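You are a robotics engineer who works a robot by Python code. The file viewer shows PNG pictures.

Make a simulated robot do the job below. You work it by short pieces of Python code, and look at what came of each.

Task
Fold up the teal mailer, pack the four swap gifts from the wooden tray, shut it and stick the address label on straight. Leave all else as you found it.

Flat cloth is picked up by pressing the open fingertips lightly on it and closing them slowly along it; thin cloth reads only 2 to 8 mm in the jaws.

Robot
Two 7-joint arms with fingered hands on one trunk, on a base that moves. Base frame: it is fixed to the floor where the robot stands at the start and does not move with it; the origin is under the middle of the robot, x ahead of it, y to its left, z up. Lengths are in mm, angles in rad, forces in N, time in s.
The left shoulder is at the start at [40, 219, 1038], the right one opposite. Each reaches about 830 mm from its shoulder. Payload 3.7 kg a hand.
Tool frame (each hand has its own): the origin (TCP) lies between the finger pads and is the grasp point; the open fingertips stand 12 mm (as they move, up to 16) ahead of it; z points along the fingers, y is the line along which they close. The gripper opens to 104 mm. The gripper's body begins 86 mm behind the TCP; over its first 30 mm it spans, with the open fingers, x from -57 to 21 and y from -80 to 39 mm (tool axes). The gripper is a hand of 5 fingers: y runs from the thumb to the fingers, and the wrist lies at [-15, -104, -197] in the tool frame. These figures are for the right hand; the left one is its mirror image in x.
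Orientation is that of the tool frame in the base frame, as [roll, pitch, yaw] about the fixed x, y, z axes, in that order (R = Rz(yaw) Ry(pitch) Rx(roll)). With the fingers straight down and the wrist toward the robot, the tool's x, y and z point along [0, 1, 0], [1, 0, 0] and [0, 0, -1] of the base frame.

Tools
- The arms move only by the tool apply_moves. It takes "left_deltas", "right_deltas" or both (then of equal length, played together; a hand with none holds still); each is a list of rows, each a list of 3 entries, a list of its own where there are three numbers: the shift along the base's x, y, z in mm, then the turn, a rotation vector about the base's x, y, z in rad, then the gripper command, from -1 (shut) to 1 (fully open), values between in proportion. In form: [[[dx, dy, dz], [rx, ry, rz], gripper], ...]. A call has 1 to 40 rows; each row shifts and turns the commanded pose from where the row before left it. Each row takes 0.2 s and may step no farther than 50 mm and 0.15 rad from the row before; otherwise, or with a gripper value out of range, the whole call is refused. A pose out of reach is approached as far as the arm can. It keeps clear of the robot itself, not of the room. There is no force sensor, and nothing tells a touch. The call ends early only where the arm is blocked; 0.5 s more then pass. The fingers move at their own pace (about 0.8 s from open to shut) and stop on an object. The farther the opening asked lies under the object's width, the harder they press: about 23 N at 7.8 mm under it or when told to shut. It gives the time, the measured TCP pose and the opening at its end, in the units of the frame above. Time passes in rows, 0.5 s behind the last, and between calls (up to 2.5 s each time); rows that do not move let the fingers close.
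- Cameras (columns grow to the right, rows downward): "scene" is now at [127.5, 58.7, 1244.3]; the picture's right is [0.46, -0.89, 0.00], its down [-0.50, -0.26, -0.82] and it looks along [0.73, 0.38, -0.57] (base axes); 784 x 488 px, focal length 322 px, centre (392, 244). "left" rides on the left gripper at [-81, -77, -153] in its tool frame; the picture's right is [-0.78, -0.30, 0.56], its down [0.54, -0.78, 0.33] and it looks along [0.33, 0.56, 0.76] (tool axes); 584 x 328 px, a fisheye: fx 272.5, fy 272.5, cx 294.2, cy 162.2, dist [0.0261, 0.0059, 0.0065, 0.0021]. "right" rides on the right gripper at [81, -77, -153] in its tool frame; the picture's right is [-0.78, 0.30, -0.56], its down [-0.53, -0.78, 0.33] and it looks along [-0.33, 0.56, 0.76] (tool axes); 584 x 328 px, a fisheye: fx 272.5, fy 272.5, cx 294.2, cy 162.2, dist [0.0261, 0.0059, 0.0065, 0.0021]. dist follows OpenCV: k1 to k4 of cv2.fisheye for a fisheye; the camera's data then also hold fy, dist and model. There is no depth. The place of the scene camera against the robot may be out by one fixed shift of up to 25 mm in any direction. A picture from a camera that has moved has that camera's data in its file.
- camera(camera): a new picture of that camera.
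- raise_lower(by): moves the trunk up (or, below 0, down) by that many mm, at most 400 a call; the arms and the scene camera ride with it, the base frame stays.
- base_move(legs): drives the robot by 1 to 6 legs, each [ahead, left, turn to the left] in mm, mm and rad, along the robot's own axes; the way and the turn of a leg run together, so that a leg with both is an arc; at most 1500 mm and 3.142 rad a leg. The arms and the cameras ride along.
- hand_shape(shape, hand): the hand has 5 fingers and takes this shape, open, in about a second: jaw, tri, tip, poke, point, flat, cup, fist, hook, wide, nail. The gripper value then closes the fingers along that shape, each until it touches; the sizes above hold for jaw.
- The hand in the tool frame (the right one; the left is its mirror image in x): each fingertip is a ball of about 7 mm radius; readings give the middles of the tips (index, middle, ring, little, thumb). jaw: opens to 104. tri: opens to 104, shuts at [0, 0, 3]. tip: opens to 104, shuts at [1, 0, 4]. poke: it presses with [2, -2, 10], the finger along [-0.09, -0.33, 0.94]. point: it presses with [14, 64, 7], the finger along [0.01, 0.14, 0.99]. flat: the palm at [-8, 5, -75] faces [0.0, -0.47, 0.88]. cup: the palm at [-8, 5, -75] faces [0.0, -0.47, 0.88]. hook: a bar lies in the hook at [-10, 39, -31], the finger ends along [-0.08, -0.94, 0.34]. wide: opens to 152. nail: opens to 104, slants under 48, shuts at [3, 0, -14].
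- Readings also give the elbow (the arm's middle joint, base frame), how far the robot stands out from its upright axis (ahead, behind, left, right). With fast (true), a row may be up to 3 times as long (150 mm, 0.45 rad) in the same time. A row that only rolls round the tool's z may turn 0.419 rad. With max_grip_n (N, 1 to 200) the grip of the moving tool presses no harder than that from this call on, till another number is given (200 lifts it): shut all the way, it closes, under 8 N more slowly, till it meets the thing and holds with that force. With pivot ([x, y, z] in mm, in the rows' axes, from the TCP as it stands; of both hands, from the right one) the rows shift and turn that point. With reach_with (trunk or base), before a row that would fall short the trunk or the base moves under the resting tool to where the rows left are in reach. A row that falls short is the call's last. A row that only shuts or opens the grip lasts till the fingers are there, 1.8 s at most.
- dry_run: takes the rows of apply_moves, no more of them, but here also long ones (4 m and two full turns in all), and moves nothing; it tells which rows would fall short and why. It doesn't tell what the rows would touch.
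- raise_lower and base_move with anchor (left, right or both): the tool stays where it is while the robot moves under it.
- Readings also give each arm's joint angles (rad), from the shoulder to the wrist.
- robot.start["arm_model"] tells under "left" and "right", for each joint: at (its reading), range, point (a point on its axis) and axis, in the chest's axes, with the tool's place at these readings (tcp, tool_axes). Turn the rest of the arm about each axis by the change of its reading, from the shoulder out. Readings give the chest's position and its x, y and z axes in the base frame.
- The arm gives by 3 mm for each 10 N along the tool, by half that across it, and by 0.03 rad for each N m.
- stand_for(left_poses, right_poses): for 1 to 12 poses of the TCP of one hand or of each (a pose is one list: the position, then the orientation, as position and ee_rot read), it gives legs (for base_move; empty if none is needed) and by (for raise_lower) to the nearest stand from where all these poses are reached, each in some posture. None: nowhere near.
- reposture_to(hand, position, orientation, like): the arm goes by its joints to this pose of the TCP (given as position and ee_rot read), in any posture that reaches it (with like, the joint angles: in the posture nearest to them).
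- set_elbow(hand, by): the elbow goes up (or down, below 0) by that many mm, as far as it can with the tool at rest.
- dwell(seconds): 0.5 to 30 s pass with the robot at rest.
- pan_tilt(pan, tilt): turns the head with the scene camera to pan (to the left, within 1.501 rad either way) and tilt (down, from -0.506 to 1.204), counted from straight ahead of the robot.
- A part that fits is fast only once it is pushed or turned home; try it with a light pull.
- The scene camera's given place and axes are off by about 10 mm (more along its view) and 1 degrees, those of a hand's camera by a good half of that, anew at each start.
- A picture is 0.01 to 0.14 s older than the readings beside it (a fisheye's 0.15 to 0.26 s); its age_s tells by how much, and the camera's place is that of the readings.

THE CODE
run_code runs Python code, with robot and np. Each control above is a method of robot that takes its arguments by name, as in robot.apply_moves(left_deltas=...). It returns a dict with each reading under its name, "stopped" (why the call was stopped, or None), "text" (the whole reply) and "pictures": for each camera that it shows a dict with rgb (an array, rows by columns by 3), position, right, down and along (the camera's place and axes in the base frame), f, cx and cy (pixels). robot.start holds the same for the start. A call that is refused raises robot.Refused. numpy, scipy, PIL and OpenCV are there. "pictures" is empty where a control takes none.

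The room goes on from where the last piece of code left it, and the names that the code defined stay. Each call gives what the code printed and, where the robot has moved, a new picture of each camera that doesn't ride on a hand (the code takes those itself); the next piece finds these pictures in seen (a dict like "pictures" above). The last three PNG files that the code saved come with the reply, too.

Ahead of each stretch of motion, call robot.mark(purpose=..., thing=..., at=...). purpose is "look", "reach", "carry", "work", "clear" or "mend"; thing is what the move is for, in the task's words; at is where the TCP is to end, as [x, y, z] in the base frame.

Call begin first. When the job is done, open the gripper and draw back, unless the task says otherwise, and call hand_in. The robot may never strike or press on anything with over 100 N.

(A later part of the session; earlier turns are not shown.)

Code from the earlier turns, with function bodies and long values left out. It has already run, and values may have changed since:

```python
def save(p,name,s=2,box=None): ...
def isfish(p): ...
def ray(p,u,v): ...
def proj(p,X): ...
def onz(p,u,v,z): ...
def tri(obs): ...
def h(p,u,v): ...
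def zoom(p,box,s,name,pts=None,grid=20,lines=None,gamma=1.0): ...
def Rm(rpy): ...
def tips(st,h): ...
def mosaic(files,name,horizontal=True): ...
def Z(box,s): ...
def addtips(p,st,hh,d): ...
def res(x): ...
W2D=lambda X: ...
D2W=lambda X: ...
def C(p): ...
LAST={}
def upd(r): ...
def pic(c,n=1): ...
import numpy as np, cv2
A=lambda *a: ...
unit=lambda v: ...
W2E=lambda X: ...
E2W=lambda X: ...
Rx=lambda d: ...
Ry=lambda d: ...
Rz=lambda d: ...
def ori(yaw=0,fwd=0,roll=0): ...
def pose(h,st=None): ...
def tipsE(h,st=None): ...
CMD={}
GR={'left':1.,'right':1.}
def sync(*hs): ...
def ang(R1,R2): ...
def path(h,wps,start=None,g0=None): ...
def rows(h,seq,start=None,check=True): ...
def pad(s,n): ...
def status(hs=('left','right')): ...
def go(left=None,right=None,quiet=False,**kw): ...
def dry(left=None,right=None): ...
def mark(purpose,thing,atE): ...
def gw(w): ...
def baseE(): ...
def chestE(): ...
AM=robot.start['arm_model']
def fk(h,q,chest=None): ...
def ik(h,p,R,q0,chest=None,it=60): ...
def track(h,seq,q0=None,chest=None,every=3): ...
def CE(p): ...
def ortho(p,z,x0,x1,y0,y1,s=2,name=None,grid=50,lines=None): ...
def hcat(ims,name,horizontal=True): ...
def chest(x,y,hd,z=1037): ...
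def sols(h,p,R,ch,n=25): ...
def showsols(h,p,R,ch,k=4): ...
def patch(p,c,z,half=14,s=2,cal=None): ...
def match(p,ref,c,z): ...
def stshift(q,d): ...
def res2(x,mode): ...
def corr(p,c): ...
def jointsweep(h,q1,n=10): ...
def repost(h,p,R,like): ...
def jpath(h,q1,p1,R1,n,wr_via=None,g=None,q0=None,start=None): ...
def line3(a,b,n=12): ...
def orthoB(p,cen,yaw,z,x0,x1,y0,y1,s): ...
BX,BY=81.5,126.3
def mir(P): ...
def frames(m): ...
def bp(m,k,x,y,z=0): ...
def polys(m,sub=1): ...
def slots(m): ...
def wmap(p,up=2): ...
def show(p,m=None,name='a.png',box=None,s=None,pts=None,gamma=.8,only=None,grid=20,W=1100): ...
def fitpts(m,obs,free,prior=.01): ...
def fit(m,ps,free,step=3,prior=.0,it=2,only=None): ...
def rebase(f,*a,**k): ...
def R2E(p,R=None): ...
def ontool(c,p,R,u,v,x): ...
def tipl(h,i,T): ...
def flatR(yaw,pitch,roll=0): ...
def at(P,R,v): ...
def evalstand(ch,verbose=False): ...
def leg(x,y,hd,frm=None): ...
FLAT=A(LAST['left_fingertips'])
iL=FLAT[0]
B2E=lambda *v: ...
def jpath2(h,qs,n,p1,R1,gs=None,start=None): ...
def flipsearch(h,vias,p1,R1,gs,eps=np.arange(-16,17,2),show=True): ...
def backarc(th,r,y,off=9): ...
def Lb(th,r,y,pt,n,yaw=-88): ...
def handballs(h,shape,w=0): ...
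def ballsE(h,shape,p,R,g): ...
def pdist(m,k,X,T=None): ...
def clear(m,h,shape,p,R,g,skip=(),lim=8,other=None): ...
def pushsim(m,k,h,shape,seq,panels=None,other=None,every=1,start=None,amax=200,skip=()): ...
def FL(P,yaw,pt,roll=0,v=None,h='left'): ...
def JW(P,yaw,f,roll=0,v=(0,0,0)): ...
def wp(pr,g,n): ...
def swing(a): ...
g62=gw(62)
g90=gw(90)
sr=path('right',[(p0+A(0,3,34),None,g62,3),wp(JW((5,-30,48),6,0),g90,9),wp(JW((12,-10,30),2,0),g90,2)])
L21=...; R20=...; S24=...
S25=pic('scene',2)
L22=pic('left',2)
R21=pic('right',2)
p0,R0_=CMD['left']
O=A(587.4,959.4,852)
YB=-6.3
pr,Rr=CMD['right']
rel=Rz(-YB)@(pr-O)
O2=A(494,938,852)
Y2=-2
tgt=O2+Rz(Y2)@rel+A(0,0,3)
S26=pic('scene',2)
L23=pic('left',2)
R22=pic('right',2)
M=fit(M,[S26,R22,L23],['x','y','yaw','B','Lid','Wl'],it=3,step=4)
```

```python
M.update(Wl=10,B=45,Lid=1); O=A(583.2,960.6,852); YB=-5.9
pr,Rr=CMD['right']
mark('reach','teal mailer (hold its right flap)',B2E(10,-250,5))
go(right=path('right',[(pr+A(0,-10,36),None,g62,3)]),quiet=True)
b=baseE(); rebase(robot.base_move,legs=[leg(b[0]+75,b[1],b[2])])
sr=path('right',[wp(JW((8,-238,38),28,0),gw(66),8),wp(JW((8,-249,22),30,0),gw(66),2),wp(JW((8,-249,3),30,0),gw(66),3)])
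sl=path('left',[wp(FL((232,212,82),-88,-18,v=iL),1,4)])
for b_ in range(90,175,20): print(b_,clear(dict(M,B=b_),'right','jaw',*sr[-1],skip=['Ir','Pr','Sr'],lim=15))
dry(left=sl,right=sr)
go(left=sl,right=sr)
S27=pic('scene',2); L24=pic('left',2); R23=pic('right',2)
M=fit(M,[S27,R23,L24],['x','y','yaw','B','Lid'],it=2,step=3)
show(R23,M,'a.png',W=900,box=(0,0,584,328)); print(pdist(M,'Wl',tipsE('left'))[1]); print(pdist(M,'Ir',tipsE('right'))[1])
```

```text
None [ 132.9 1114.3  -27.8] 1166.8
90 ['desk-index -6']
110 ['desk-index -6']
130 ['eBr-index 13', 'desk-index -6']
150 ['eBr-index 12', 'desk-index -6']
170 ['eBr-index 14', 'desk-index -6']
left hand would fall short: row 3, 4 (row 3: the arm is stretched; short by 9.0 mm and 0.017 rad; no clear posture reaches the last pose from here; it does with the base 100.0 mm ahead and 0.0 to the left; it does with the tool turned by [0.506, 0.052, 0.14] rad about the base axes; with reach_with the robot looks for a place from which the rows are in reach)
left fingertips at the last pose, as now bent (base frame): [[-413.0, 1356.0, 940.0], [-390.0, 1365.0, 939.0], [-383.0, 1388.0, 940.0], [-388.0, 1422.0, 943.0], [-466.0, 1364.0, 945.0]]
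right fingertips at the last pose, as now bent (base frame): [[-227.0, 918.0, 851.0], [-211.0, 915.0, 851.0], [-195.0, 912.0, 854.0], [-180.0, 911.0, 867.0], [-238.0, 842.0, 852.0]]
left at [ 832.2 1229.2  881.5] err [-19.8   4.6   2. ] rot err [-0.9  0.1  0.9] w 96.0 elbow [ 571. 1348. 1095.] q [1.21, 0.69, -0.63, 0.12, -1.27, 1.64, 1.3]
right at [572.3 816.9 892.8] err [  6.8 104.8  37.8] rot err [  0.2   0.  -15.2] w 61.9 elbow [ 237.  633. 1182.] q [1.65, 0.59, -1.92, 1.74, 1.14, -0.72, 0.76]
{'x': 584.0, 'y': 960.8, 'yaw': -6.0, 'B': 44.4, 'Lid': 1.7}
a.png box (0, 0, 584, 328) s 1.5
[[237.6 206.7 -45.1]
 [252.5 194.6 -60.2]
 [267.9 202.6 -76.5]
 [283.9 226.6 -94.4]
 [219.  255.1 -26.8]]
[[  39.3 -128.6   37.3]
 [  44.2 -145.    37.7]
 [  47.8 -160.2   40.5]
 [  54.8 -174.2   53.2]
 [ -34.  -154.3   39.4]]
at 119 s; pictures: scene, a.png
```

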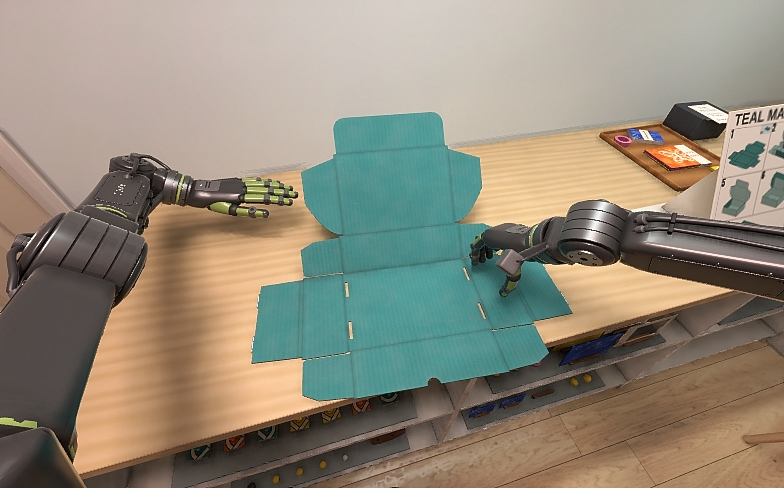

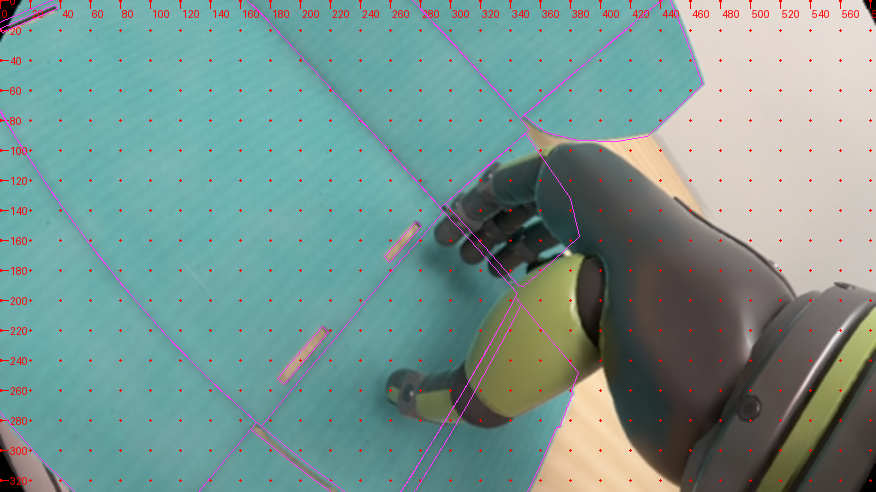

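```python
LIB5=r'''
def dry(left=None,right=None,pr=True):
    S={h:s for h,s in(('left',left),('right',right)) if s}; n=max(len(s) for s in S.values()); S={h:pad(s,n) for h,s in S.items()}
    k=-(-n//40); S={h:(s[k-1::k]+([s[-1]] if n%k else [])) for h,s in S.items()}
    t=robot.dry_run(**{h+'_deltas':rows(h,s,check=False) for h,s in S.items()})['text']; ok='fall short' not in t
    if pr or not ok: print('dry:',[l[:330] for l in t.split('\n') if 'fingertips' not in l])
    return ok
def go(left=None,right=None,quiet=False,force=False,**kw):
    S={h:s for h,s in(('left',left),('right',right)) if s}; n=max(len(s) for s in S.values()); S={h:pad(s,n) for h,s in S.items()}
    for h,s in S.items(): rows(h,s)
    if not force: assert dry(left,right,False),'dry run falls short; nothing moved'
    for i in range(0,n,40):
        t0=LAST['time_s']
        r=upd(robot.apply_moves(**{h+'_deltas':rows(h,s[i:i+40]) for h,s in S.items()},**kw))
        for h,s in S.items(): q=s[i:i+40][-1]; CMD[h]=(q[0],q[1]); GR[h]=q[2]
        far=[h for h in S if np.linalg.norm(pose(h)[0]-CMD[h][0])>16]
        if r['stopped'] or far:
            print(r['text'][-900:]); status(list(S)); sync(*S); raise RuntimeError('stopped: %s far: %s'%(r['stopped'],far))
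    if not quiet: status(list(S))
    return r
def look(m,free,it=2,step=3,cams=('scene','left','right'),n=2):
    ps=[pic(c,n) for c in cams]; PICS.update({p['cam']:p for p in ps}); ALL.append(ps)
    return fit(m,ps,free,step=step,it=it) if free else m
PICS={}; ALL=[]
def setB(m):
    global O,YB
    O=A(m['x'],m['y'],852); YB=m['yaw']
'''
open('lib5.py','w').write(LIB5); exec(LIB5)
print(LAST['text'][-500:])
sync(); setB(M)
sr=path('right',[wp(JW((8,-240,34),28,0),gw(66),4),wp(JW((8,-249,22),30,0),gw(66),1),wp(JW((8,-249,3.5),30,0),gw(66),3)])
sl=path('left',[Lb(36,152,175,-18,3),Lb(38,155,152,-18,2)])
m2=pushsim(M,'B','left','flat',sl,panels=['B','Lid','Wl','eBl'])
go(left=sl,right=sr)
M=look(M,['x','y','yaw','B','Lid'])
show(PICS['right'],M,'a.png',W=800,box=(0,0,584,328)); print(pdist(M,'Wl',tipsE('left'))[1]); print(pdist(M,'Ir',tipsE('right'))[1])
```

```text
51, 0.586, -1.923, 1.737, 1.136, -0.717, 0.757]
right_elbow: [-363.4, 569.3, 1182.1]
left joints allow a turn about the tool's z of: [0.0, 0.0]
right joints allow a turn about the tool's z of: [2.967, -2.094]
trunk travel left (down, up): [-404.0, 68.0]
robot x, y, heading: [-810.8, 775.9, 0.441]
stands out: [648.0, 340.0, 651.0, 451.0]
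chest position: [-808.2, 779.1, 1166.5]
chest axes: [[0.9039, 0.4277, -0.0027], [-0.4277, 0.9039, -0.0011], [0.0019, 0.0022, 1.0]]
head pan, tilt: [0.201, 0.801]
0 B 44  []
1 B 44  []
2 B 44  []
3 B 44  []
4 B 44  []
left at [ 821.7 1167.5  884.4] err [-2.6  0.5 -1.4] rot err [-0.1 -0.1 -0.1] w 96.0 elbow [ 554. 1369. 1060.] q [1.03, 0.73, -0.64, 0.57, -1.19, 1.46, 1.56]
right at [566.4 710.3 864.2] err [ 0.5 -2.   8.7] rot err [-0.1 -0.4 -0. ] w 63.7 elbow [ 198.  615. 1149.] q [1.51, 0.72, -1.83, 1.42, 1.76, -0.64, -0.32]
{'x': 584.8, 'y': 960.7, 'yaw': -6.0, 'B': 44.1, 'Lid': 2.2}
a.png box (0, 0, 584, 328) s 1.4
[[234.3 145.5 -28.2]
 [248.8 132.9 -43.3]
 [264.5 140.5 -59.5]
 [281.2 164.  -77.5]
 [216.8 194.4 -10.1]]
[[  38.4 -226.4    8.9]
 [  47.3 -241.1   10.6]
 [  56.4 -254.    13.1]
 [  65.1 -266.3   25.1]
 [ -28.7 -272.4   10.7]]
at 121 s; pictures: scene, a.png
```

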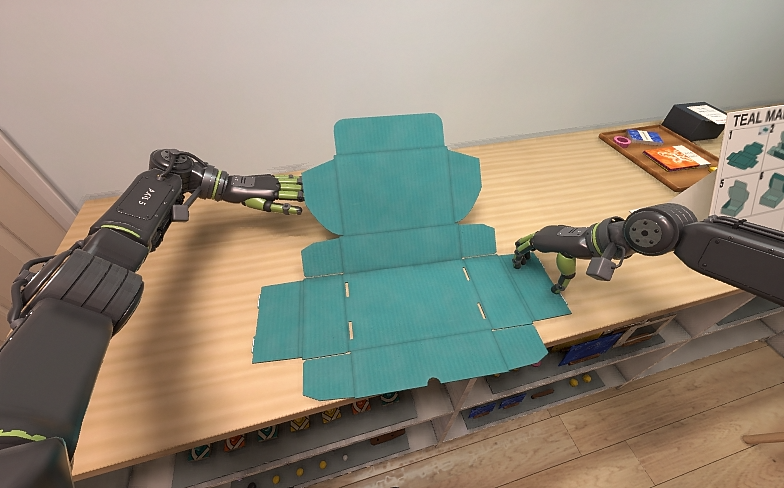

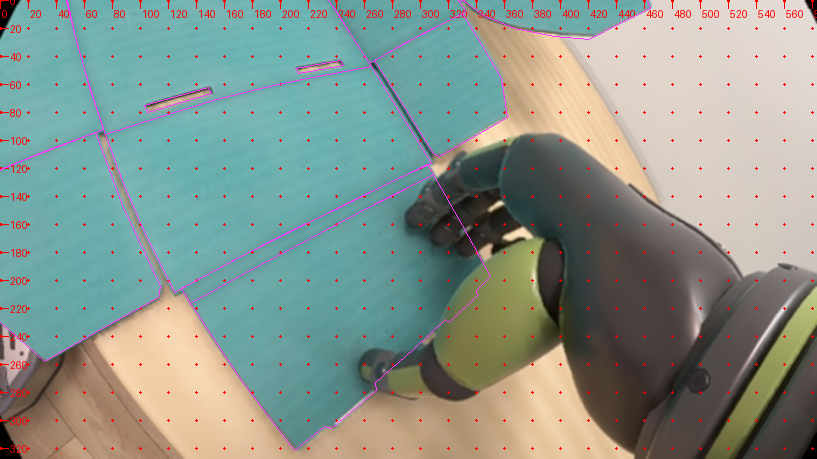

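```python
setB(M)
pr,Rr=CMD['right']; v=A(6,40,4); Rn=Rr@Rx(0); Rn=Rz(30+YB)@Ry(-1.8)@Rz(-30-YB)@Rr
sr=path('right',[(pr+Rr@v-Rn@v+A(0,0,.8),Rn,None,1)])
sl=path('left',[Lb(58,160,151,-15,3),Lb(85,165,151,-14,3),Lb(110,165,151,-15,3)])
mark('work','teal mailer (set the back crease)',Lb(155,165,150,-25,1)[0])
go(left=sl,right=sr)
M.update(B=105,Lid=5)
M=look(M,['x','y','yaw','B','Lid']); show(PICS['left'],M,'a.png',W=800,box=(100,0,584,328)); print(pdist(M,'Wl',tipsE('left'))[1][[0,4]])
```

```text
left at [ 648.2 1182.5  947.8] err [-1.9  1.2 -3.8] rot err [ 0.  -0.   0.1] w 96.0 elbow [ 446. 1541. 1088.] q [0.2, 1.31, -0.26, 1.77, -0.85, 0.98, 1.92]
right at [566.6 710.1 863.5] err [ 0.7 -2.2  8.5] rot err [-0.4  0.5 -0.2] w 65.0 elbow [ 194.  616. 1147.] q [1.51, 0.72, -1.83, 1.42, 1.78, -0.62, -0.33]
{'x': 569.5, 'y': 964.7, 'yaw': -2.8, 'B': 100.8, 'Lid': 0.6}
a.png box (100, 0, 584, 328) s 1.7
[[244.2 144.4  -9. ]
 [251.9 194.2   9. ]]
at 124 s; pictures: scene, a.png
```

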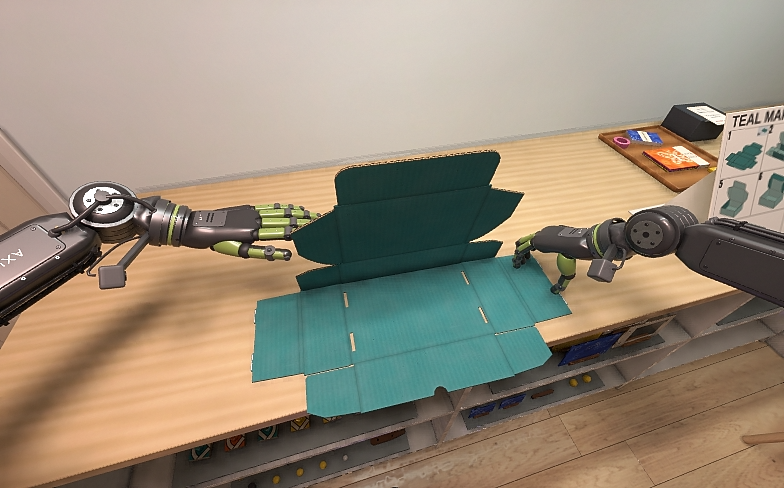

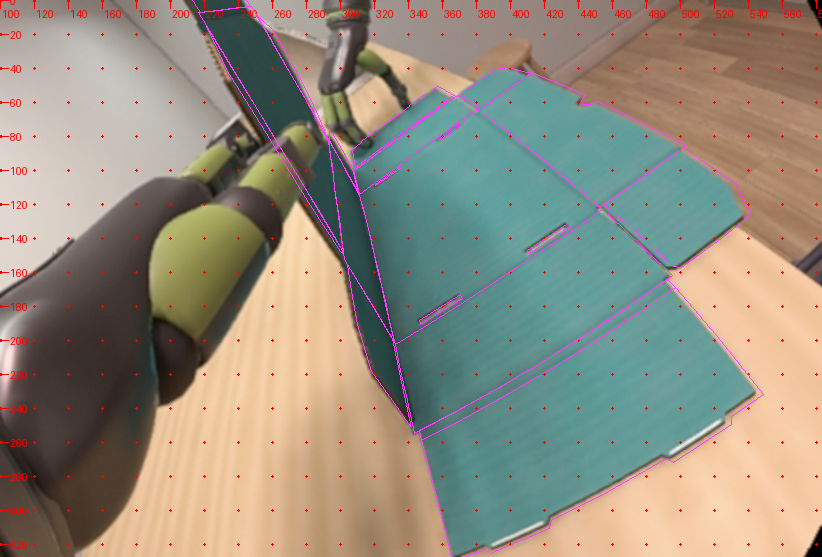

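```python
setB(M)
sl=path('left',[Lb(122,160,147,-18,2),Lb(143,155,147,-24,3)])
go(left=sl)
M.update(B=137,Lid=2)
M=look(M,['x','y','yaw','B','Lid']); show(PICS['left'],M,'a.png',W=800,box=(100,0,584,328)); print(pdist(M,'Wl',tipsE('left'))[1][[0,4]])
```

```text
left at [ 550.  1197.   903.5] err [-2.   0.7 -2.9] rot err [-0.4 -0.2 -0. ] w 0.0 elbow [ 436. 1553. 1231.] q [-0.08, 1.81, -0.5, 2.17, -0.34, 0.42, 1.48]
{'x': 563.7, 'y': 965.5, 'yaw': -1.9, 'B': 137.1, 'Lid': 1.9}
a.png box (100, 0, 584, 328) s 1.7
[[235.5 144.4  -5. ]
 [263.2 190.5  -1.7]]
at 125 s; pictures: scene, a.png
```

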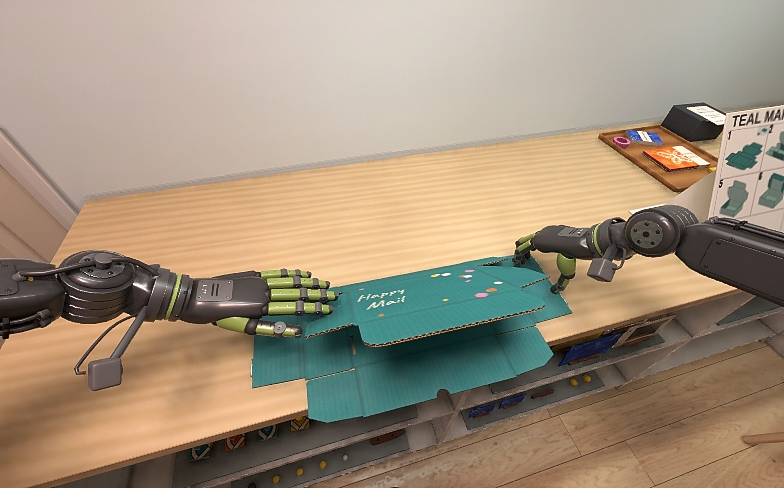

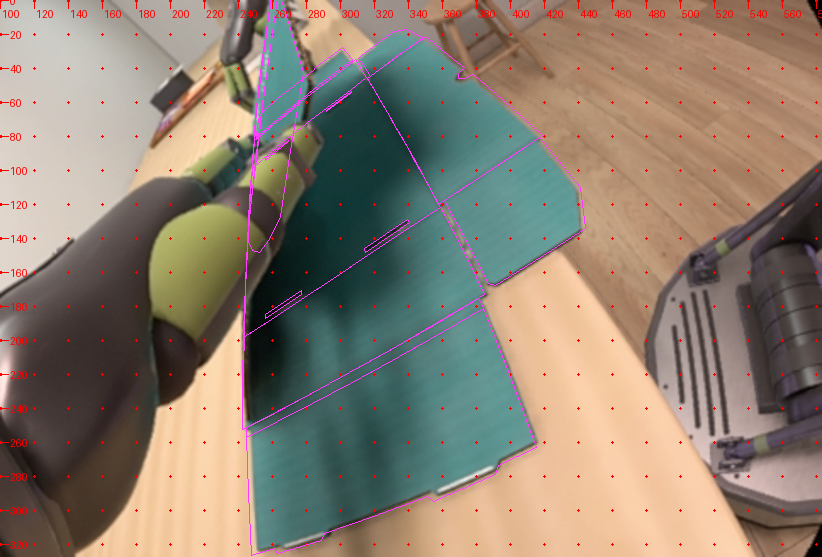

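```python
setB(M)
go(left=path('left',[Lb(161,155,146,-30,3)]))
M.update(B=158,Lid=2)
M=look(M,['x','y','yaw','B','Lid']); setB(M); print(pdist(M,'Wl',tipsE('left'))[1][[0,4]])
mark('clear','teal mailer (back wall)',Lb(80,155,152,-15,1)[0])
go(left=path('left',[Lb(140,155,150,-23,3),Lb(115,155,152,-16,3),Lb(88,155,152,-15,3)]))
M.update(B=90,Lid=1)
M=look(M,['x','y','yaw','B','Lid'],step=5); print(pdist(M,'Wl',tipsE('left'))[1][[0,4]])
show(PICS['left'],M,'a.png',W=800,box=(100,0,584,328))
```

```text
left at [ 515.7 1199.5  871.7] err [-1.6 -1.5 -2.2] rot err [-1.  -0.   0.1] w 0.0 elbow [ 445. 1544. 1245.] q [-0.26, 1.85, -0.44, 2.28, -0.44, 0.22, 1.53]
{'x': 557.0, 'y': 965.6, 'yaw': -0.5, 'B': 153.3, 'Lid': 6.7}
[[229.5 143.2  -7.6]
 [262.9 184.6 -19.2]]
left at [ 659.8 1192.4  945.6] err [-3.4  0.5 -2.5] rot err [0.1 0.2 0.2] w 95.8 elbow [ 441. 1554. 1117.] q [0.19, 1.41, -0.34, 1.77, -0.73, 0.84, 1.87]
{'x': 556.5, 'y': 965.3, 'yaw': -0.5, 'B': 83.1, 'Lid': 7.7}
[[239.7 151.1  -8.4]
 [243.2 199.2  13.2]]
a.png box (100, 0, 584, 328) s 1.7
at 129 s; pictures: scene, a.png
```

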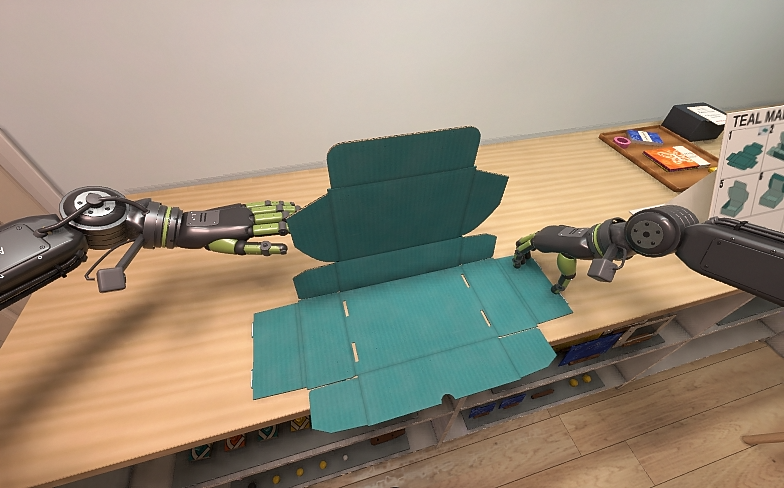

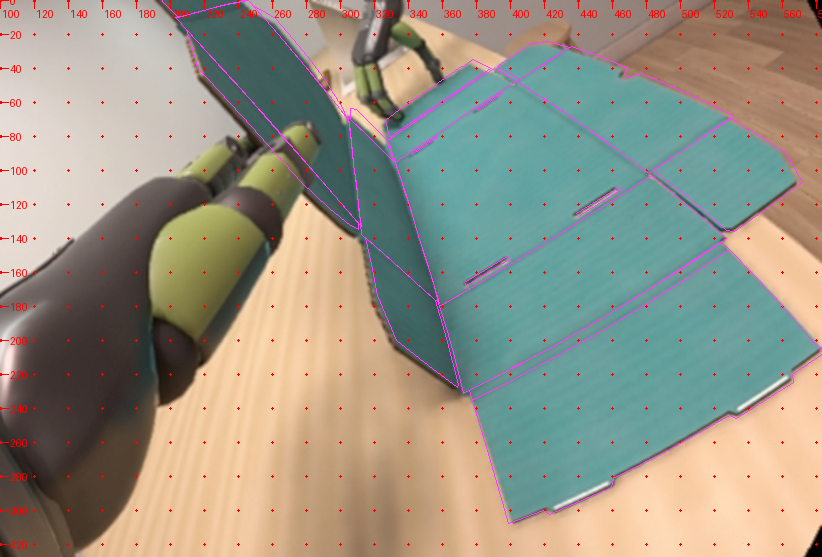

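```python
setB(M)
for th in(76,64,52):
    go(left=path('left',[Lb(th,155,152,-15,2)]),quiet=True)
    M.update(B=th-2)
    M=look(M,['B','Lid'],step=5); gap=pdist(M,'Wl',tipsE('left'))[1][0]; print(th,gap)
    if gap[2]<-15: break
show(PICS['left'],M,'a.png',W=800,box=(100,0,584,328))
```

```text
{'B': 71.3, 'Lid': 7.7}
76 [239.1 151.7  -7.7]
{'B': 68.8, 'Lid': 9.4}
64 [231.7 145.7 -34. ]
a.png box (100, 0, 584, 328) s 1.7
at 131 s; pictures: scene, a.png
```

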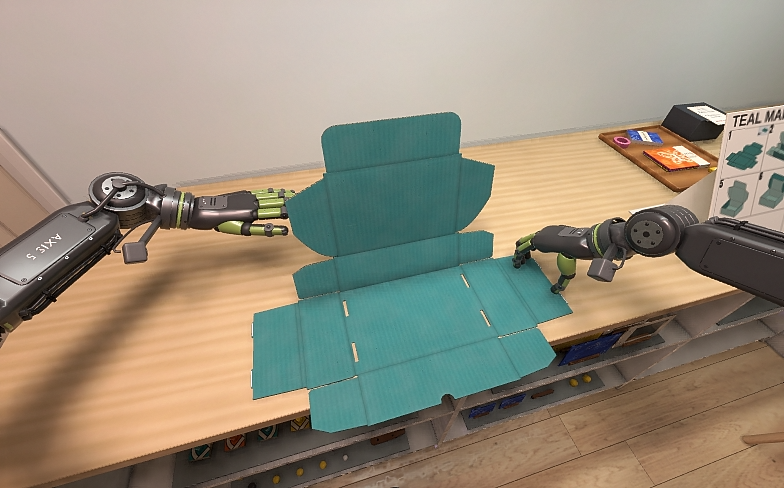

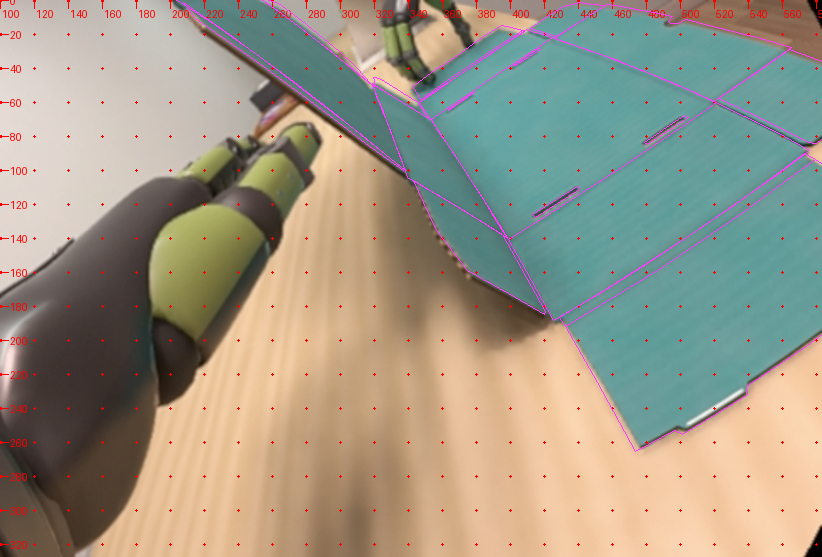

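```python
setB(M)
sl=path('left',[Lb(90,150,150,-15,3),Lb(120,145,149,-18,3),Lb(148,135,147,-26,3),Lb(162,110,128,-30,2),Lb(174,97,112,-30,2)])
m2=pushsim(dict(M,Wl=10),'B','left','flat',sl,panels=['B','Lid','Wl','eBl'],every=2,amax=180); dry(left=sl)
mark('work','teal mailer (set the back crease)',sl[-1][0])
go(left=sl)
M.update(B=172,Lid=4)
M=look(M,['x','y','yaw','B','Lid']); setB(M); print(Rz(-YB)@(tipsE('left')[0]-O))
show(PICS['right'],M,'a.png',W=800,box=(0,0,584,328))
```

```text
0 B 69  []
2 B 84 Wl by index at (232,149,-8) []
4 B 104 Wl by index at (227,148,-6) []
6 B 124 Wl by index at (225,147,-8) []
8 B 142 Wl by index at (217,146,-7) []
10 B 159 Wl by index at (191,126,-8) []
12 B 173 Lid by index at (178,112,-8) []
dry: ['every row is in reach']
left at [ 550.7 1168.   843. ] err [-1.4  2.9  9. ] rot err [-4.2 -1.4  0.2] w 0.0 elbow [ 475. 1536. 1186.] q [-1.04, 1.76, 0.35, 2.13, -0.58, 0.2, 1.64]
{'x': 560.9, 'y': 946.5, 'yaw': -1.0, 'B': 162.1, 'Lid': 6.5}
[-23.  133.7  40.8]
a.png box (0, 0, 584, 328) s 1.4
at 134 s; pictures: scene, a.png
```

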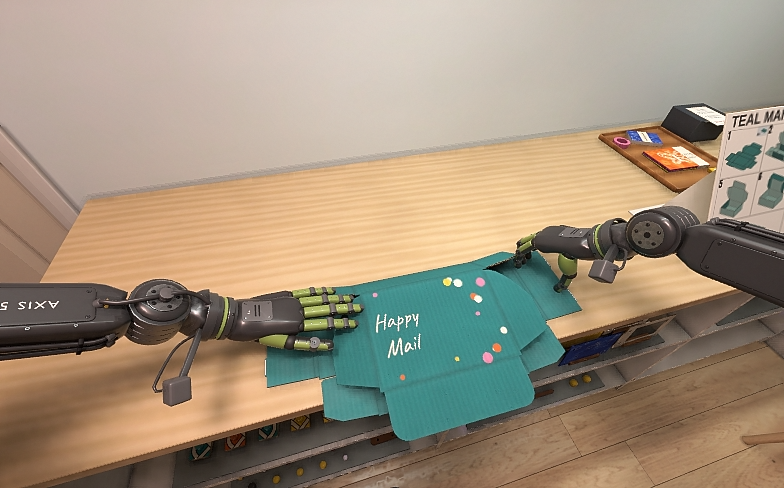

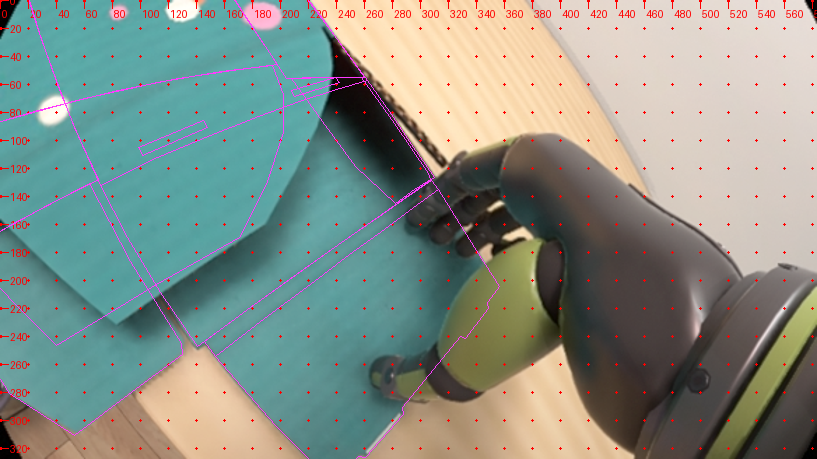

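```python
M.update(B=140,Lid=35)
M=fit(M,ALL[-1],['x','y','yaw','B','Lid','Wl'],it=3,step=5); setB(M)
show(PICS['right'],M,'a.png',W=800,box=(0,0,584,328)); show(PICS['left'],M,'b.png',W=800,box=(100,0,584,328))
```

```text
{'x': 560.9, 'y': 946.6, 'yaw': -1.0, 'B': 141.2, 'Lid': 49.0, 'Wl': 8.8}
a.png box (0, 0, 584, 328) s 1.4
b.png box (100, 0, 584, 328) s 1.7
at 134 s; pictures: a.png, b.png
```

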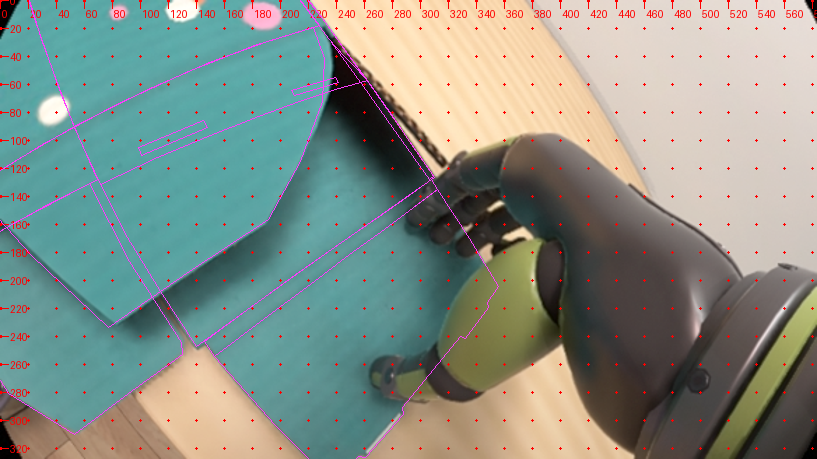

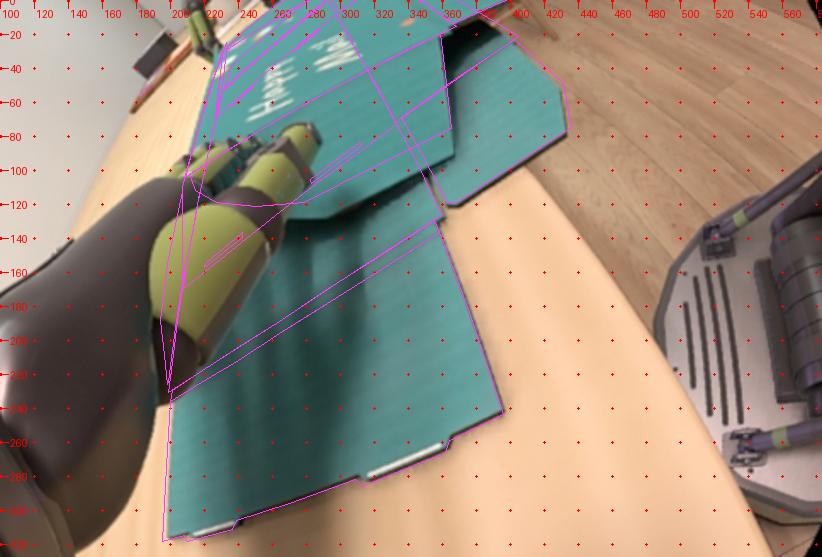

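```python
def Li(P,pt,n,yaw=-88): return wp(FL(P,yaw,pt,v=iL),1,n)
sl=path('left',[Li((-30,140,62),-28,2),Li((-28,153,100),-24,2),Li((20,155,140),-18,3),Li((85,155,155),-15,3),Li((135,158,148),-15,3)])
mark('clear','teal mailer (back wall)',sl[-1][0])
go(left=sl)
M.update(B=72,Lid=25)
M=look(M,['x','y','yaw','B','Lid','Wl'],step=5,it=3); setB(M); print(pdist(M,'Wl',tipsE('left'))[1][[0,4]])
show(PICS['left'],M,'b.png',W=800,box=(100,0,584,328))
```

```text
left at [ 704.9 1179.1  939.7] err [-3.4  1.9 -1.8] rot err [ 0.  -0.1 -0.2] w 96.2 elbow [ 468. 1517. 1063.] q [0.44, 1.18, -0.4, 1.56, -0.96, 1.05, 1.96]
{'x': 559.3, 'y': 949.7, 'yaw': -0.8, 'B': 78.5, 'Lid': 25.9, 'Wl': 8.3}
[[221.8 146.8 -59. ]
 [233.6 195.  -37.4]]
b.png box (100, 0, 584, 328) s 1.7
at 137 s; pictures: scene, b.png
```

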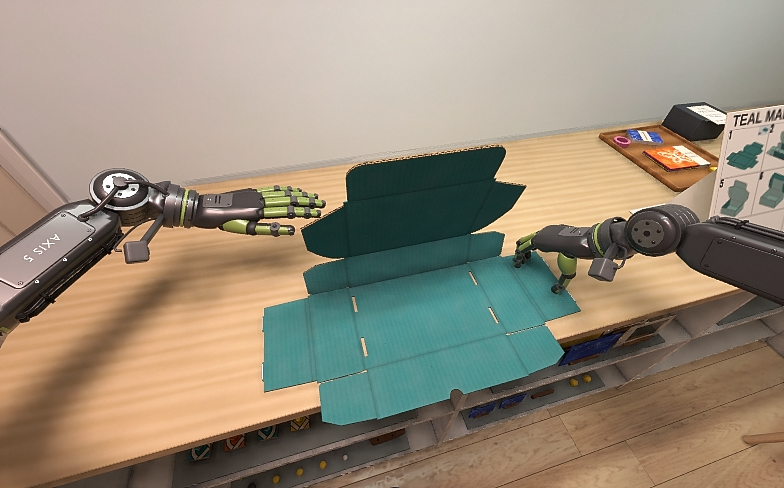

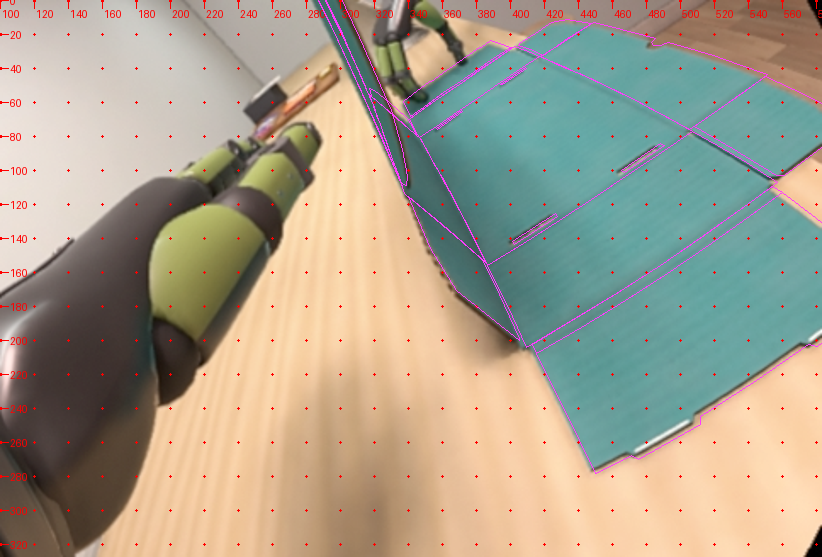

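```python
setB(M); rL=FLAT[2]
Lw=[FL((-5,45,5),-92,-50),FL((98,180,12),-88,-20,v=iL),FL((42,92,14),-48,-35),FL((-93,178,45),-65,-20,v=rL),FL((-45,92,50),-100,-35,v=iL),FL((-20,250,10),-85,-22),FL((-20,135,135),-80,-15),FL((-20,75,65),-75,-35),JW((-20,100,85),-80,48),JW((-20,123,35),-80,0)]
Rw=[JW((-190,-22,2),0,85),JW((-128,-22,0),0,88),JW((-75,-22,47),0,-12),JW((-82,-22,47),0,0)]
def evalstand(ch,verbose=False):
    w=[]
    for h,W,q in(('left',Lw,[.44,1.18,-.4,1.56,-.96,1.05,1.96]),('right',Rw,[.5,.5,-1.6,1.5,-2.0,-1.5,2.4])):
        lo,hi=np.array(AM[h]['range']).T
        for p,R in W:
            best=(-9,q)
            for qq in ([q,[1.5,.9,-1.4,1.6,-1.,1.1,2.],[.5,1.3,-.6,2.1,-.8,.6,2.],[1.5,1.,-1.4,1.8,2.1,-1.1,-1.]] if h=='left' else [q,[1.3,.5,-1.4,2.,.7,-1.1,.9]]):
                q2,e=ik(h,p,R,qq,ch); m=np.minimum(q2-lo,hi-q2).min() if e<.01 else -e
                if m>best[0]: best=(m,q2)
            q=best[1]; w.append(best[0])
            if verbose: print(h,p.round(0),'%.2f'%best[0],np.round(q,2).tolist(),fk(h,q,ch)[2][3].round(0))
    return np.round(w,2)
for c in[(133,1114,-28,1168),(133,1114,-28,1225),(70,1090,-22,1168),(70,1090,-22,1220),(80,1040,-15,1200)]:
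    print(c,evalstand(chest(*c)).tolist())
evalstand(chest(75,1070,-19,1168),True)
```

```text
(133, 1114, -28, 1168) [0.4, 0.99, 0.07, -0.25, 0.39, 0.54, 0.14, 0.05, 0.29, 0.27, 0.62, 0.64, 0.51, 0.33]
(133, 1114, -28, 1225) [0.48, 1.14, 0.21, 0.11, 0.48, 0.69, 0.24, 0.15, 0.43, 0.35, 0.53, 0.5, 0.56, 0.39]
(70, 1090, -22, 1168) [0.7, 1.0, 0.31, 0.09, 0.7, 0.83, 0.43, 0.33, 0.57, 0.55, 0.61, 0.66, 0.55, 0.49]
(70, 1090, -22, 1220) [0.77, 0.87, 0.41, 0.24, 0.78, 0.96, 0.51, 0.4, 0.68, 0.62, 0.53, 0.55, 0.63, 0.55]
(80, 1040, -15, 1200) [0.76, 0.78, 0.4, 0.25, 0.8, 1.04, 0.56, 0.42, 0.69, 0.61, 0.41, 0.45, 0.49, 0.43]
left [ 551. 1103.  856.] 0.70 [1.4, 0.96, -1.68, 1.81, 1.65, -0.92, -0.51] [ 450. 1433. 1134.]
left [ 669. 1208.  812.] 0.94 [1.0, 0.99, -1.34, 1.03, -0.58, 1.06, 1.42] [ 419. 1451. 1071.]
left [ 527. 1113.  837.] 0.31 [1.11, 1.17, -1.6, 2.2, 0.58, -0.74, 0.88] [ 396. 1490. 1106.]
left [ 405. 1191.  840.] 0.12 [1.06, 1.67, -1.99, 2.39, 2.02, 0.13, -1.11] [ 273. 1567. 1169.]
left [ 543. 1129.  873.] 0.72 [1.07, 1.12, -1.29, 1.79, 1.94, -0.96, -1.0] [ 406. 1479. 1100.]
left [ 526. 1294.  810.] 0.88 [-0.01, 1.45, -0.56, 1.64, -0.53, 0.84, 1.33] [ 301. 1554. 1121.]
left [ 518. 1170.  924.] 0.46 [0.23, 1.5, -0.58, 2.06, -0.72, 0.54, 1.85] [ 309. 1553. 1140.]
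left [ 506. 1123.  888.] 0.34 [1.34, 1.28, -1.66, 2.17, 1.43, -0.61, -0.13] [ 381. 1510. 1143.]
left [ 541. 1050.  937.] 0.58 [0.3, 1.02, -0.58, 1.93, -0.72, 0.48, 1.7] [ 333. 1491. 1007.]
left [ 541. 1073.  887.] 0.56 [1.43, 1.02, -1.68, 1.95, 1.52, -0.75, -0.18] [ 440. 1449. 1141.]
right [369. 930. 854.] 0.53 [0.25, 0.57, -1.6, 1.74, -1.98, -1.48, 2.12] [ 56. 679. 899.]
right [431. 929. 852.] 0.59 [0.31, 0.47, -1.5, 1.57, -1.98, -1.42, 2.23] [ 86. 701. 890.]
right [484. 929. 899.] 0.51 [1.28, 0.39, -1.43, 1.89, 0.93, -1.5, 1.14] [ 282.  658. 1085.]
right [477. 929. 899.] 0.44 [1.21, 0.45, -1.44, 2.07, 0.65, -1.49, 1.25] [ 263.  645. 1066.]
at 137 s; pictures: none, as the robot has not moved
```

```python
mark('reach','teal mailer (front wall)',B2E(-128,-22,0))
pr,Rr=CMD['right']
go(right=path('right',[(pr+A(-25,-12,42),None,gw(50),3)]),quiet=True)
rebase(robot.base_move,legs=[leg(65,1065,-18)],anchor='both'); status()
sl=path('left',[Li((125,215,150),-18,3),wp(FL((10,205,130),-88,-32),1,4),wp(FL((-5,70,45),-90,-48),1,4),wp(FL((-5,47,14),-90,-50),1,2)])
sr=path('right',[wp(JW((-130,-190,75),20,30),gw(44),6),wp(JW((-195,-70,45),6,66),gw(44),6),wp(JW((-188,-22,3),0,85),gw(44),4)])
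dry(left=sl); dry(right=sr)
for i in range(0,13,2): print(i,clear(M,'left','flat',*sl[i]))
for i in range(1,16,2): print(i,clear(M,'right','jaw',*sr[i]))
track('right',sr,every=4); q=track('left',sl,every=4)
```

```text
None [  63.8 1063.5  -18.2] 1169.4
left at [ 707.2 1178.2  938.9] err [0. 0. 0.] rot err [0. 0. 0.] w 96.2 elbow [ 426. 1410. 1049.] q [0.96, 0.79, -0.6, 0.95, -1.14, 1.41, 1.79]
right at [542.6 698.8 897.4] err [0. 0. 0.] rot err [0. 0. 0.] w 49.0 elbow [ 172.  557. 1175.] q [1.61, 0.87, -1.88, 1.56, 1.65, -0.62, -0.08]
dry: ['every row is in reach']
dry: ['every row is in reach']
0 []
2 []
4 []
6 []
8 []
10 []
12 ['base-middle 7']
1 []
3 []
5 []
7 []
9 []
11 []
13 []
15 []
3 [458. 736. 924.] elb [  61.  526. 1154.] wr [ 307.  663. 1072.] q [1.49, 1.25, -1.83, 2.11, 0.82, -0.36, 0.63] margin 0.41 j4 
7 [398. 799. 922.] elb [  -1.  537. 1090.] wr [199. 733. 999.] q [0.56, 1.32, -1.27, 2.4, -0.75, -0.57, 1.76] margin 0.11 j4 
11 [363. 882. 897.] elb [  2. 603. 964.] wr [143. 847. 882.] q [0.17, 0.92, -1.39, 2.23, -1.65, -1.07, 1.96] margin 0.29 j4 
15 [371. 930. 855.] elb [ 33. 688. 892.] wr [165. 918. 768.] q [0.14, 0.55, -1.44, 1.73, -2.06, -1.39, 2.15] margin 0.62 j6 
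3 [ 673. 1247.  948.] elb [ 397. 1459. 1064.] wr [ 685. 1411. 1100.] q [0.87, 0.99, -0.58, 1.13, -1.12, 1.45, 1.84] margin 0.55 j6 
7 [ 555. 1239.  941.] elb [ 330. 1528. 1104.] wr [ 568. 1359. 1130.] q [0.6, 1.31, -0.56, 1.81, -1.19, 1.21, 2.19] margin 0.70 j4 
11 [ 547. 1113.  878.] elb [ 406. 1429. 1034.] wr [ 563. 1188. 1089.] q [0.83, 0.87, -0.84, 1.83, -1.74, 1.35, 2.61] margin 0.39 j7 
12 [ 547. 1105.  865.] elb [ 408. 1420. 1028.] wr [ 563. 1175. 1076.] q [0.83, 0.83, -0.87, 1.81, -1.78, 1.34, 2.62] margin 0.38 j7
at 141 s; pictures: scene
```

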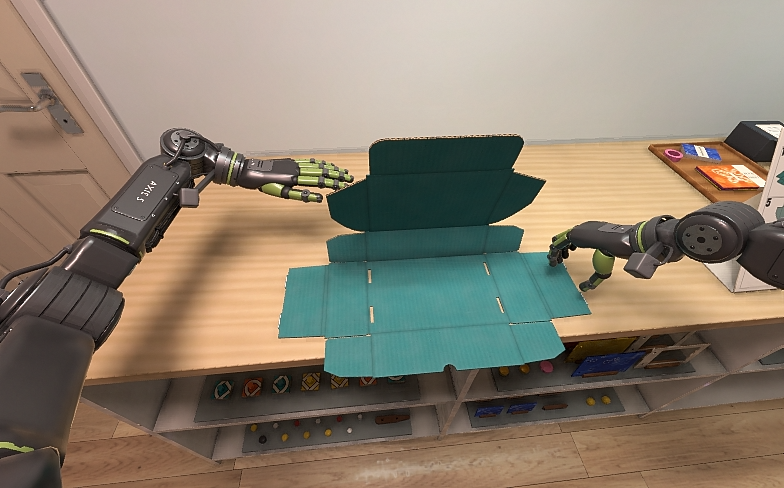

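```python
M=look(M,['x','y','yaw','B','Lid']); setB(M)
sl=path('left',[Li((125,217,150),-18,3),wp(FL((10,207,130),-88,-32),1,5),wp(FL((-5,70,45),-90,-48),1,5),wp(FL((-5,47,14),-90,-50),1,3)])
sr=path('right',[wp(JW((-130,-190,75),20,30),gw(44),6),wp(JW((-198,-70,48),6,66),gw(44),6),wp(JW((-188,-22,2),0,85),gw(44),4)])
go(left=sl,right=sr)
M=look(M,['x','y','yaw','B','Lid']); setB(M)
show(PICS['right'],M,'b.png',W=800,box=(0,0,584,328),only=['F','eFl','eFr','base']); print((tipsE('left')-O)@Rz(YB)); print((tipsE('right')-O)@Rz(YB))
```

```text
{'x': 559.1, 'y': 949.3, 'yaw': -0.7, 'B': 80.4, 'Lid': 23.7}
left at [ 546.1 1102.8  865. ] err [-0.3 -1.5  0.2] rot err [0.1 0.3 0.2] w 96.2 elbow [ 410. 1418. 1032.] q [0.85, 0.83, -0.9, 1.8, -1.77, 1.34, 2.64]
right at [370.  931.9 855.4] err [-0.9  2.3  1.4] rot err [ 0.1 -0.2 -0.1] w 44.4 elbow [ 26. 691. 893.] q [0.12, 0.55, -1.41, 1.73, -2.08, -1.37, 2.17]
{'x': 559.4, 'y': 946.8, 'yaw': -0.5, 'B': 80.0, 'Lid': 24.2}
b.png box (0, 0, 584, 328) s 1.4
[[-25.6  57.6  20.6]
 [ -3.6  48.3  14.4]
 [ 17.5  56.   19.7]
 [ 40.3  75.9  36. ]
 [-54.5  92.2  50.5]]
[[-183.1  -10.8   32. ]
 [-182.9  -27.4   31.5]
 [-185.9  -43.4   32.9]
 [-199.2  -60.1   36.5]
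 [-189.2  -16.9  -26.3]]
at 145 s; pictures: scene, b.png
```

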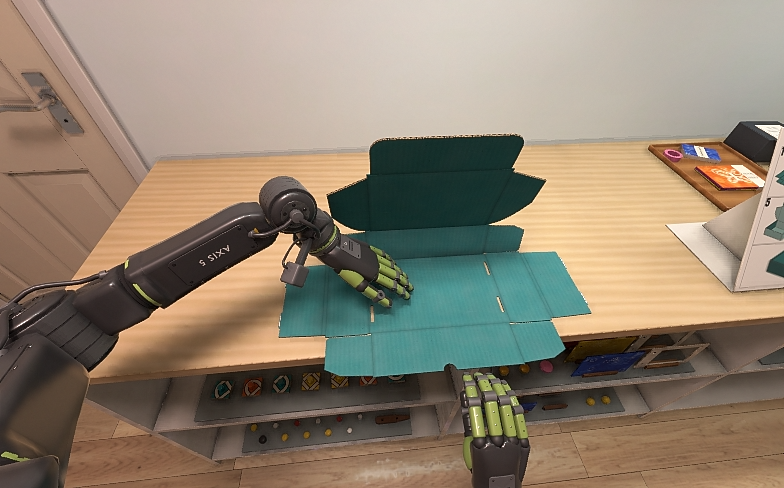

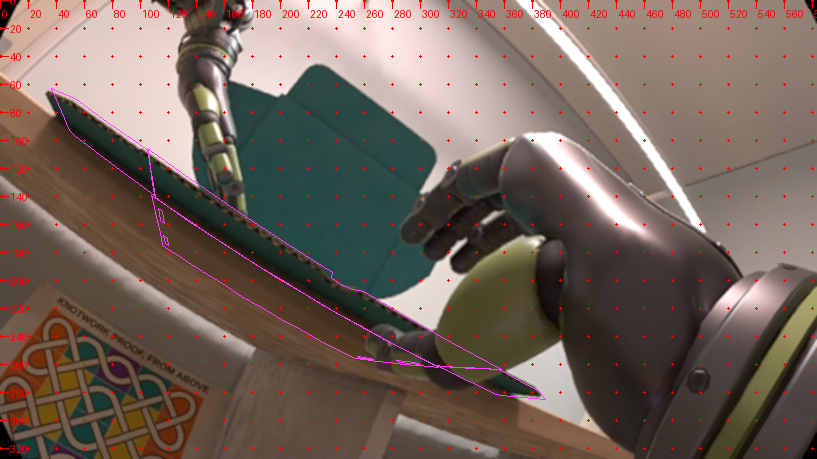

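```python
mark('reach','teal mailer (front wall)',B2E(-132,-22,0))
sl=path('left',[wp(FL((-6,46,-3),-90,-50),1,3)])
sr=path('right',[wp(JW((-133,-24,-1.5),0,89),gw(44),4)])
go(left=sl,right=sr)
go(right=path('right',[(None,None,-1,1),(None,None,-1,1)]),quiet=True); print(LAST['right_fingertips'],LAST['left_fingertips'])
def frontarc(th,lead=0,r=51.5,y=-24):
    t=np.radians(th); return JW((-BX-r*np.cos(t),y,r*np.sin(t)-1.5*np.cos(t)),0,89-th-lead)
mark('work','teal mailer (front wall)',frontarc(95)[0])
sr=path('right',[wp(frontarc(a,min(10,a*.4)),-1,1) for a in np.arange(6,61,6)])
go(right=sr); status(['left']); print(LAST['right_fingertips'])
M.update(F=55)
M=look(M,['x','y','yaw','pitch','z','F'])
show(PICS['left'],M,'b.png',W=800,box=(0,0,584,328)); show(PICS['scene'],M,'a.png',W=800)
```

```text
left at [ 544.7 1101.3  852.1] err [-0.4  0.6  4.3] rot err [-1.1  0.1 -0. ] w 96.2 elbow [ 406. 1421. 1024.] q [0.82, 0.83, -0.9, 1.79, -1.79, 1.3, 2.62]
right at [426.9 924.3 852.6] err [0.7 0.3 2.1] rot err [-0.  -0.1 -0.2] w 44.4 elbow [ 68. 707. 887.] q [0.22, 0.46, -1.37, 1.55, -2.07, -1.37, 2.28]
[[2.2, 4.5, 3.1], [-11.6, 4.7, 4.0], [-28.1, 5.0, 0.1], [-43.5, 3.5, -10.8], [0.1, -7.7, 2.9]] [[-11.0, 95.7, -23.7], [11.0, 106.5, -19.8], [32.1, 97.4, -23.3], [54.8, 75.1, -36.2], [-40.1, 56.6, -47.3]]
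right at [450.9 925.4 894.2] err [-1.   1.7 -1.7] rot err [ 0.2 -0.4 -0. ] w 0.1 elbow [143. 687. 917.] q [0.52, 0.43, -1.03, 2.3, -0.06, -1.49, 0.89]
left at [ 545.3 1098.   851.9] err [ 0.2 -2.7  4.1] rot err [-1.6 -0.2  0. ] w 96.2 elbow [ 400. 1419. 1026.] q [0.81, 0.83, -0.89, 1.8, -1.78, 1.28, 2.62]
[[6.6, 2.9, 4.0], [-11.4, 3.8, 4.4], [-27.6, 2.7, 0.5], [-42.5, 0.6, -12.3], [0.7, -9.1, 3.5]]
{'x': 560.2, 'y': 946.9, 'yaw': -0.1, 'pitch': 1.7, 'z': 848.9, 'F': 55.5}
b.png box (0, 0, 584, 328) s 1.4
a.png box (259, 115, 611, 360) s 2.3
at 151 s; pictures: scene, b.png, a.png
```

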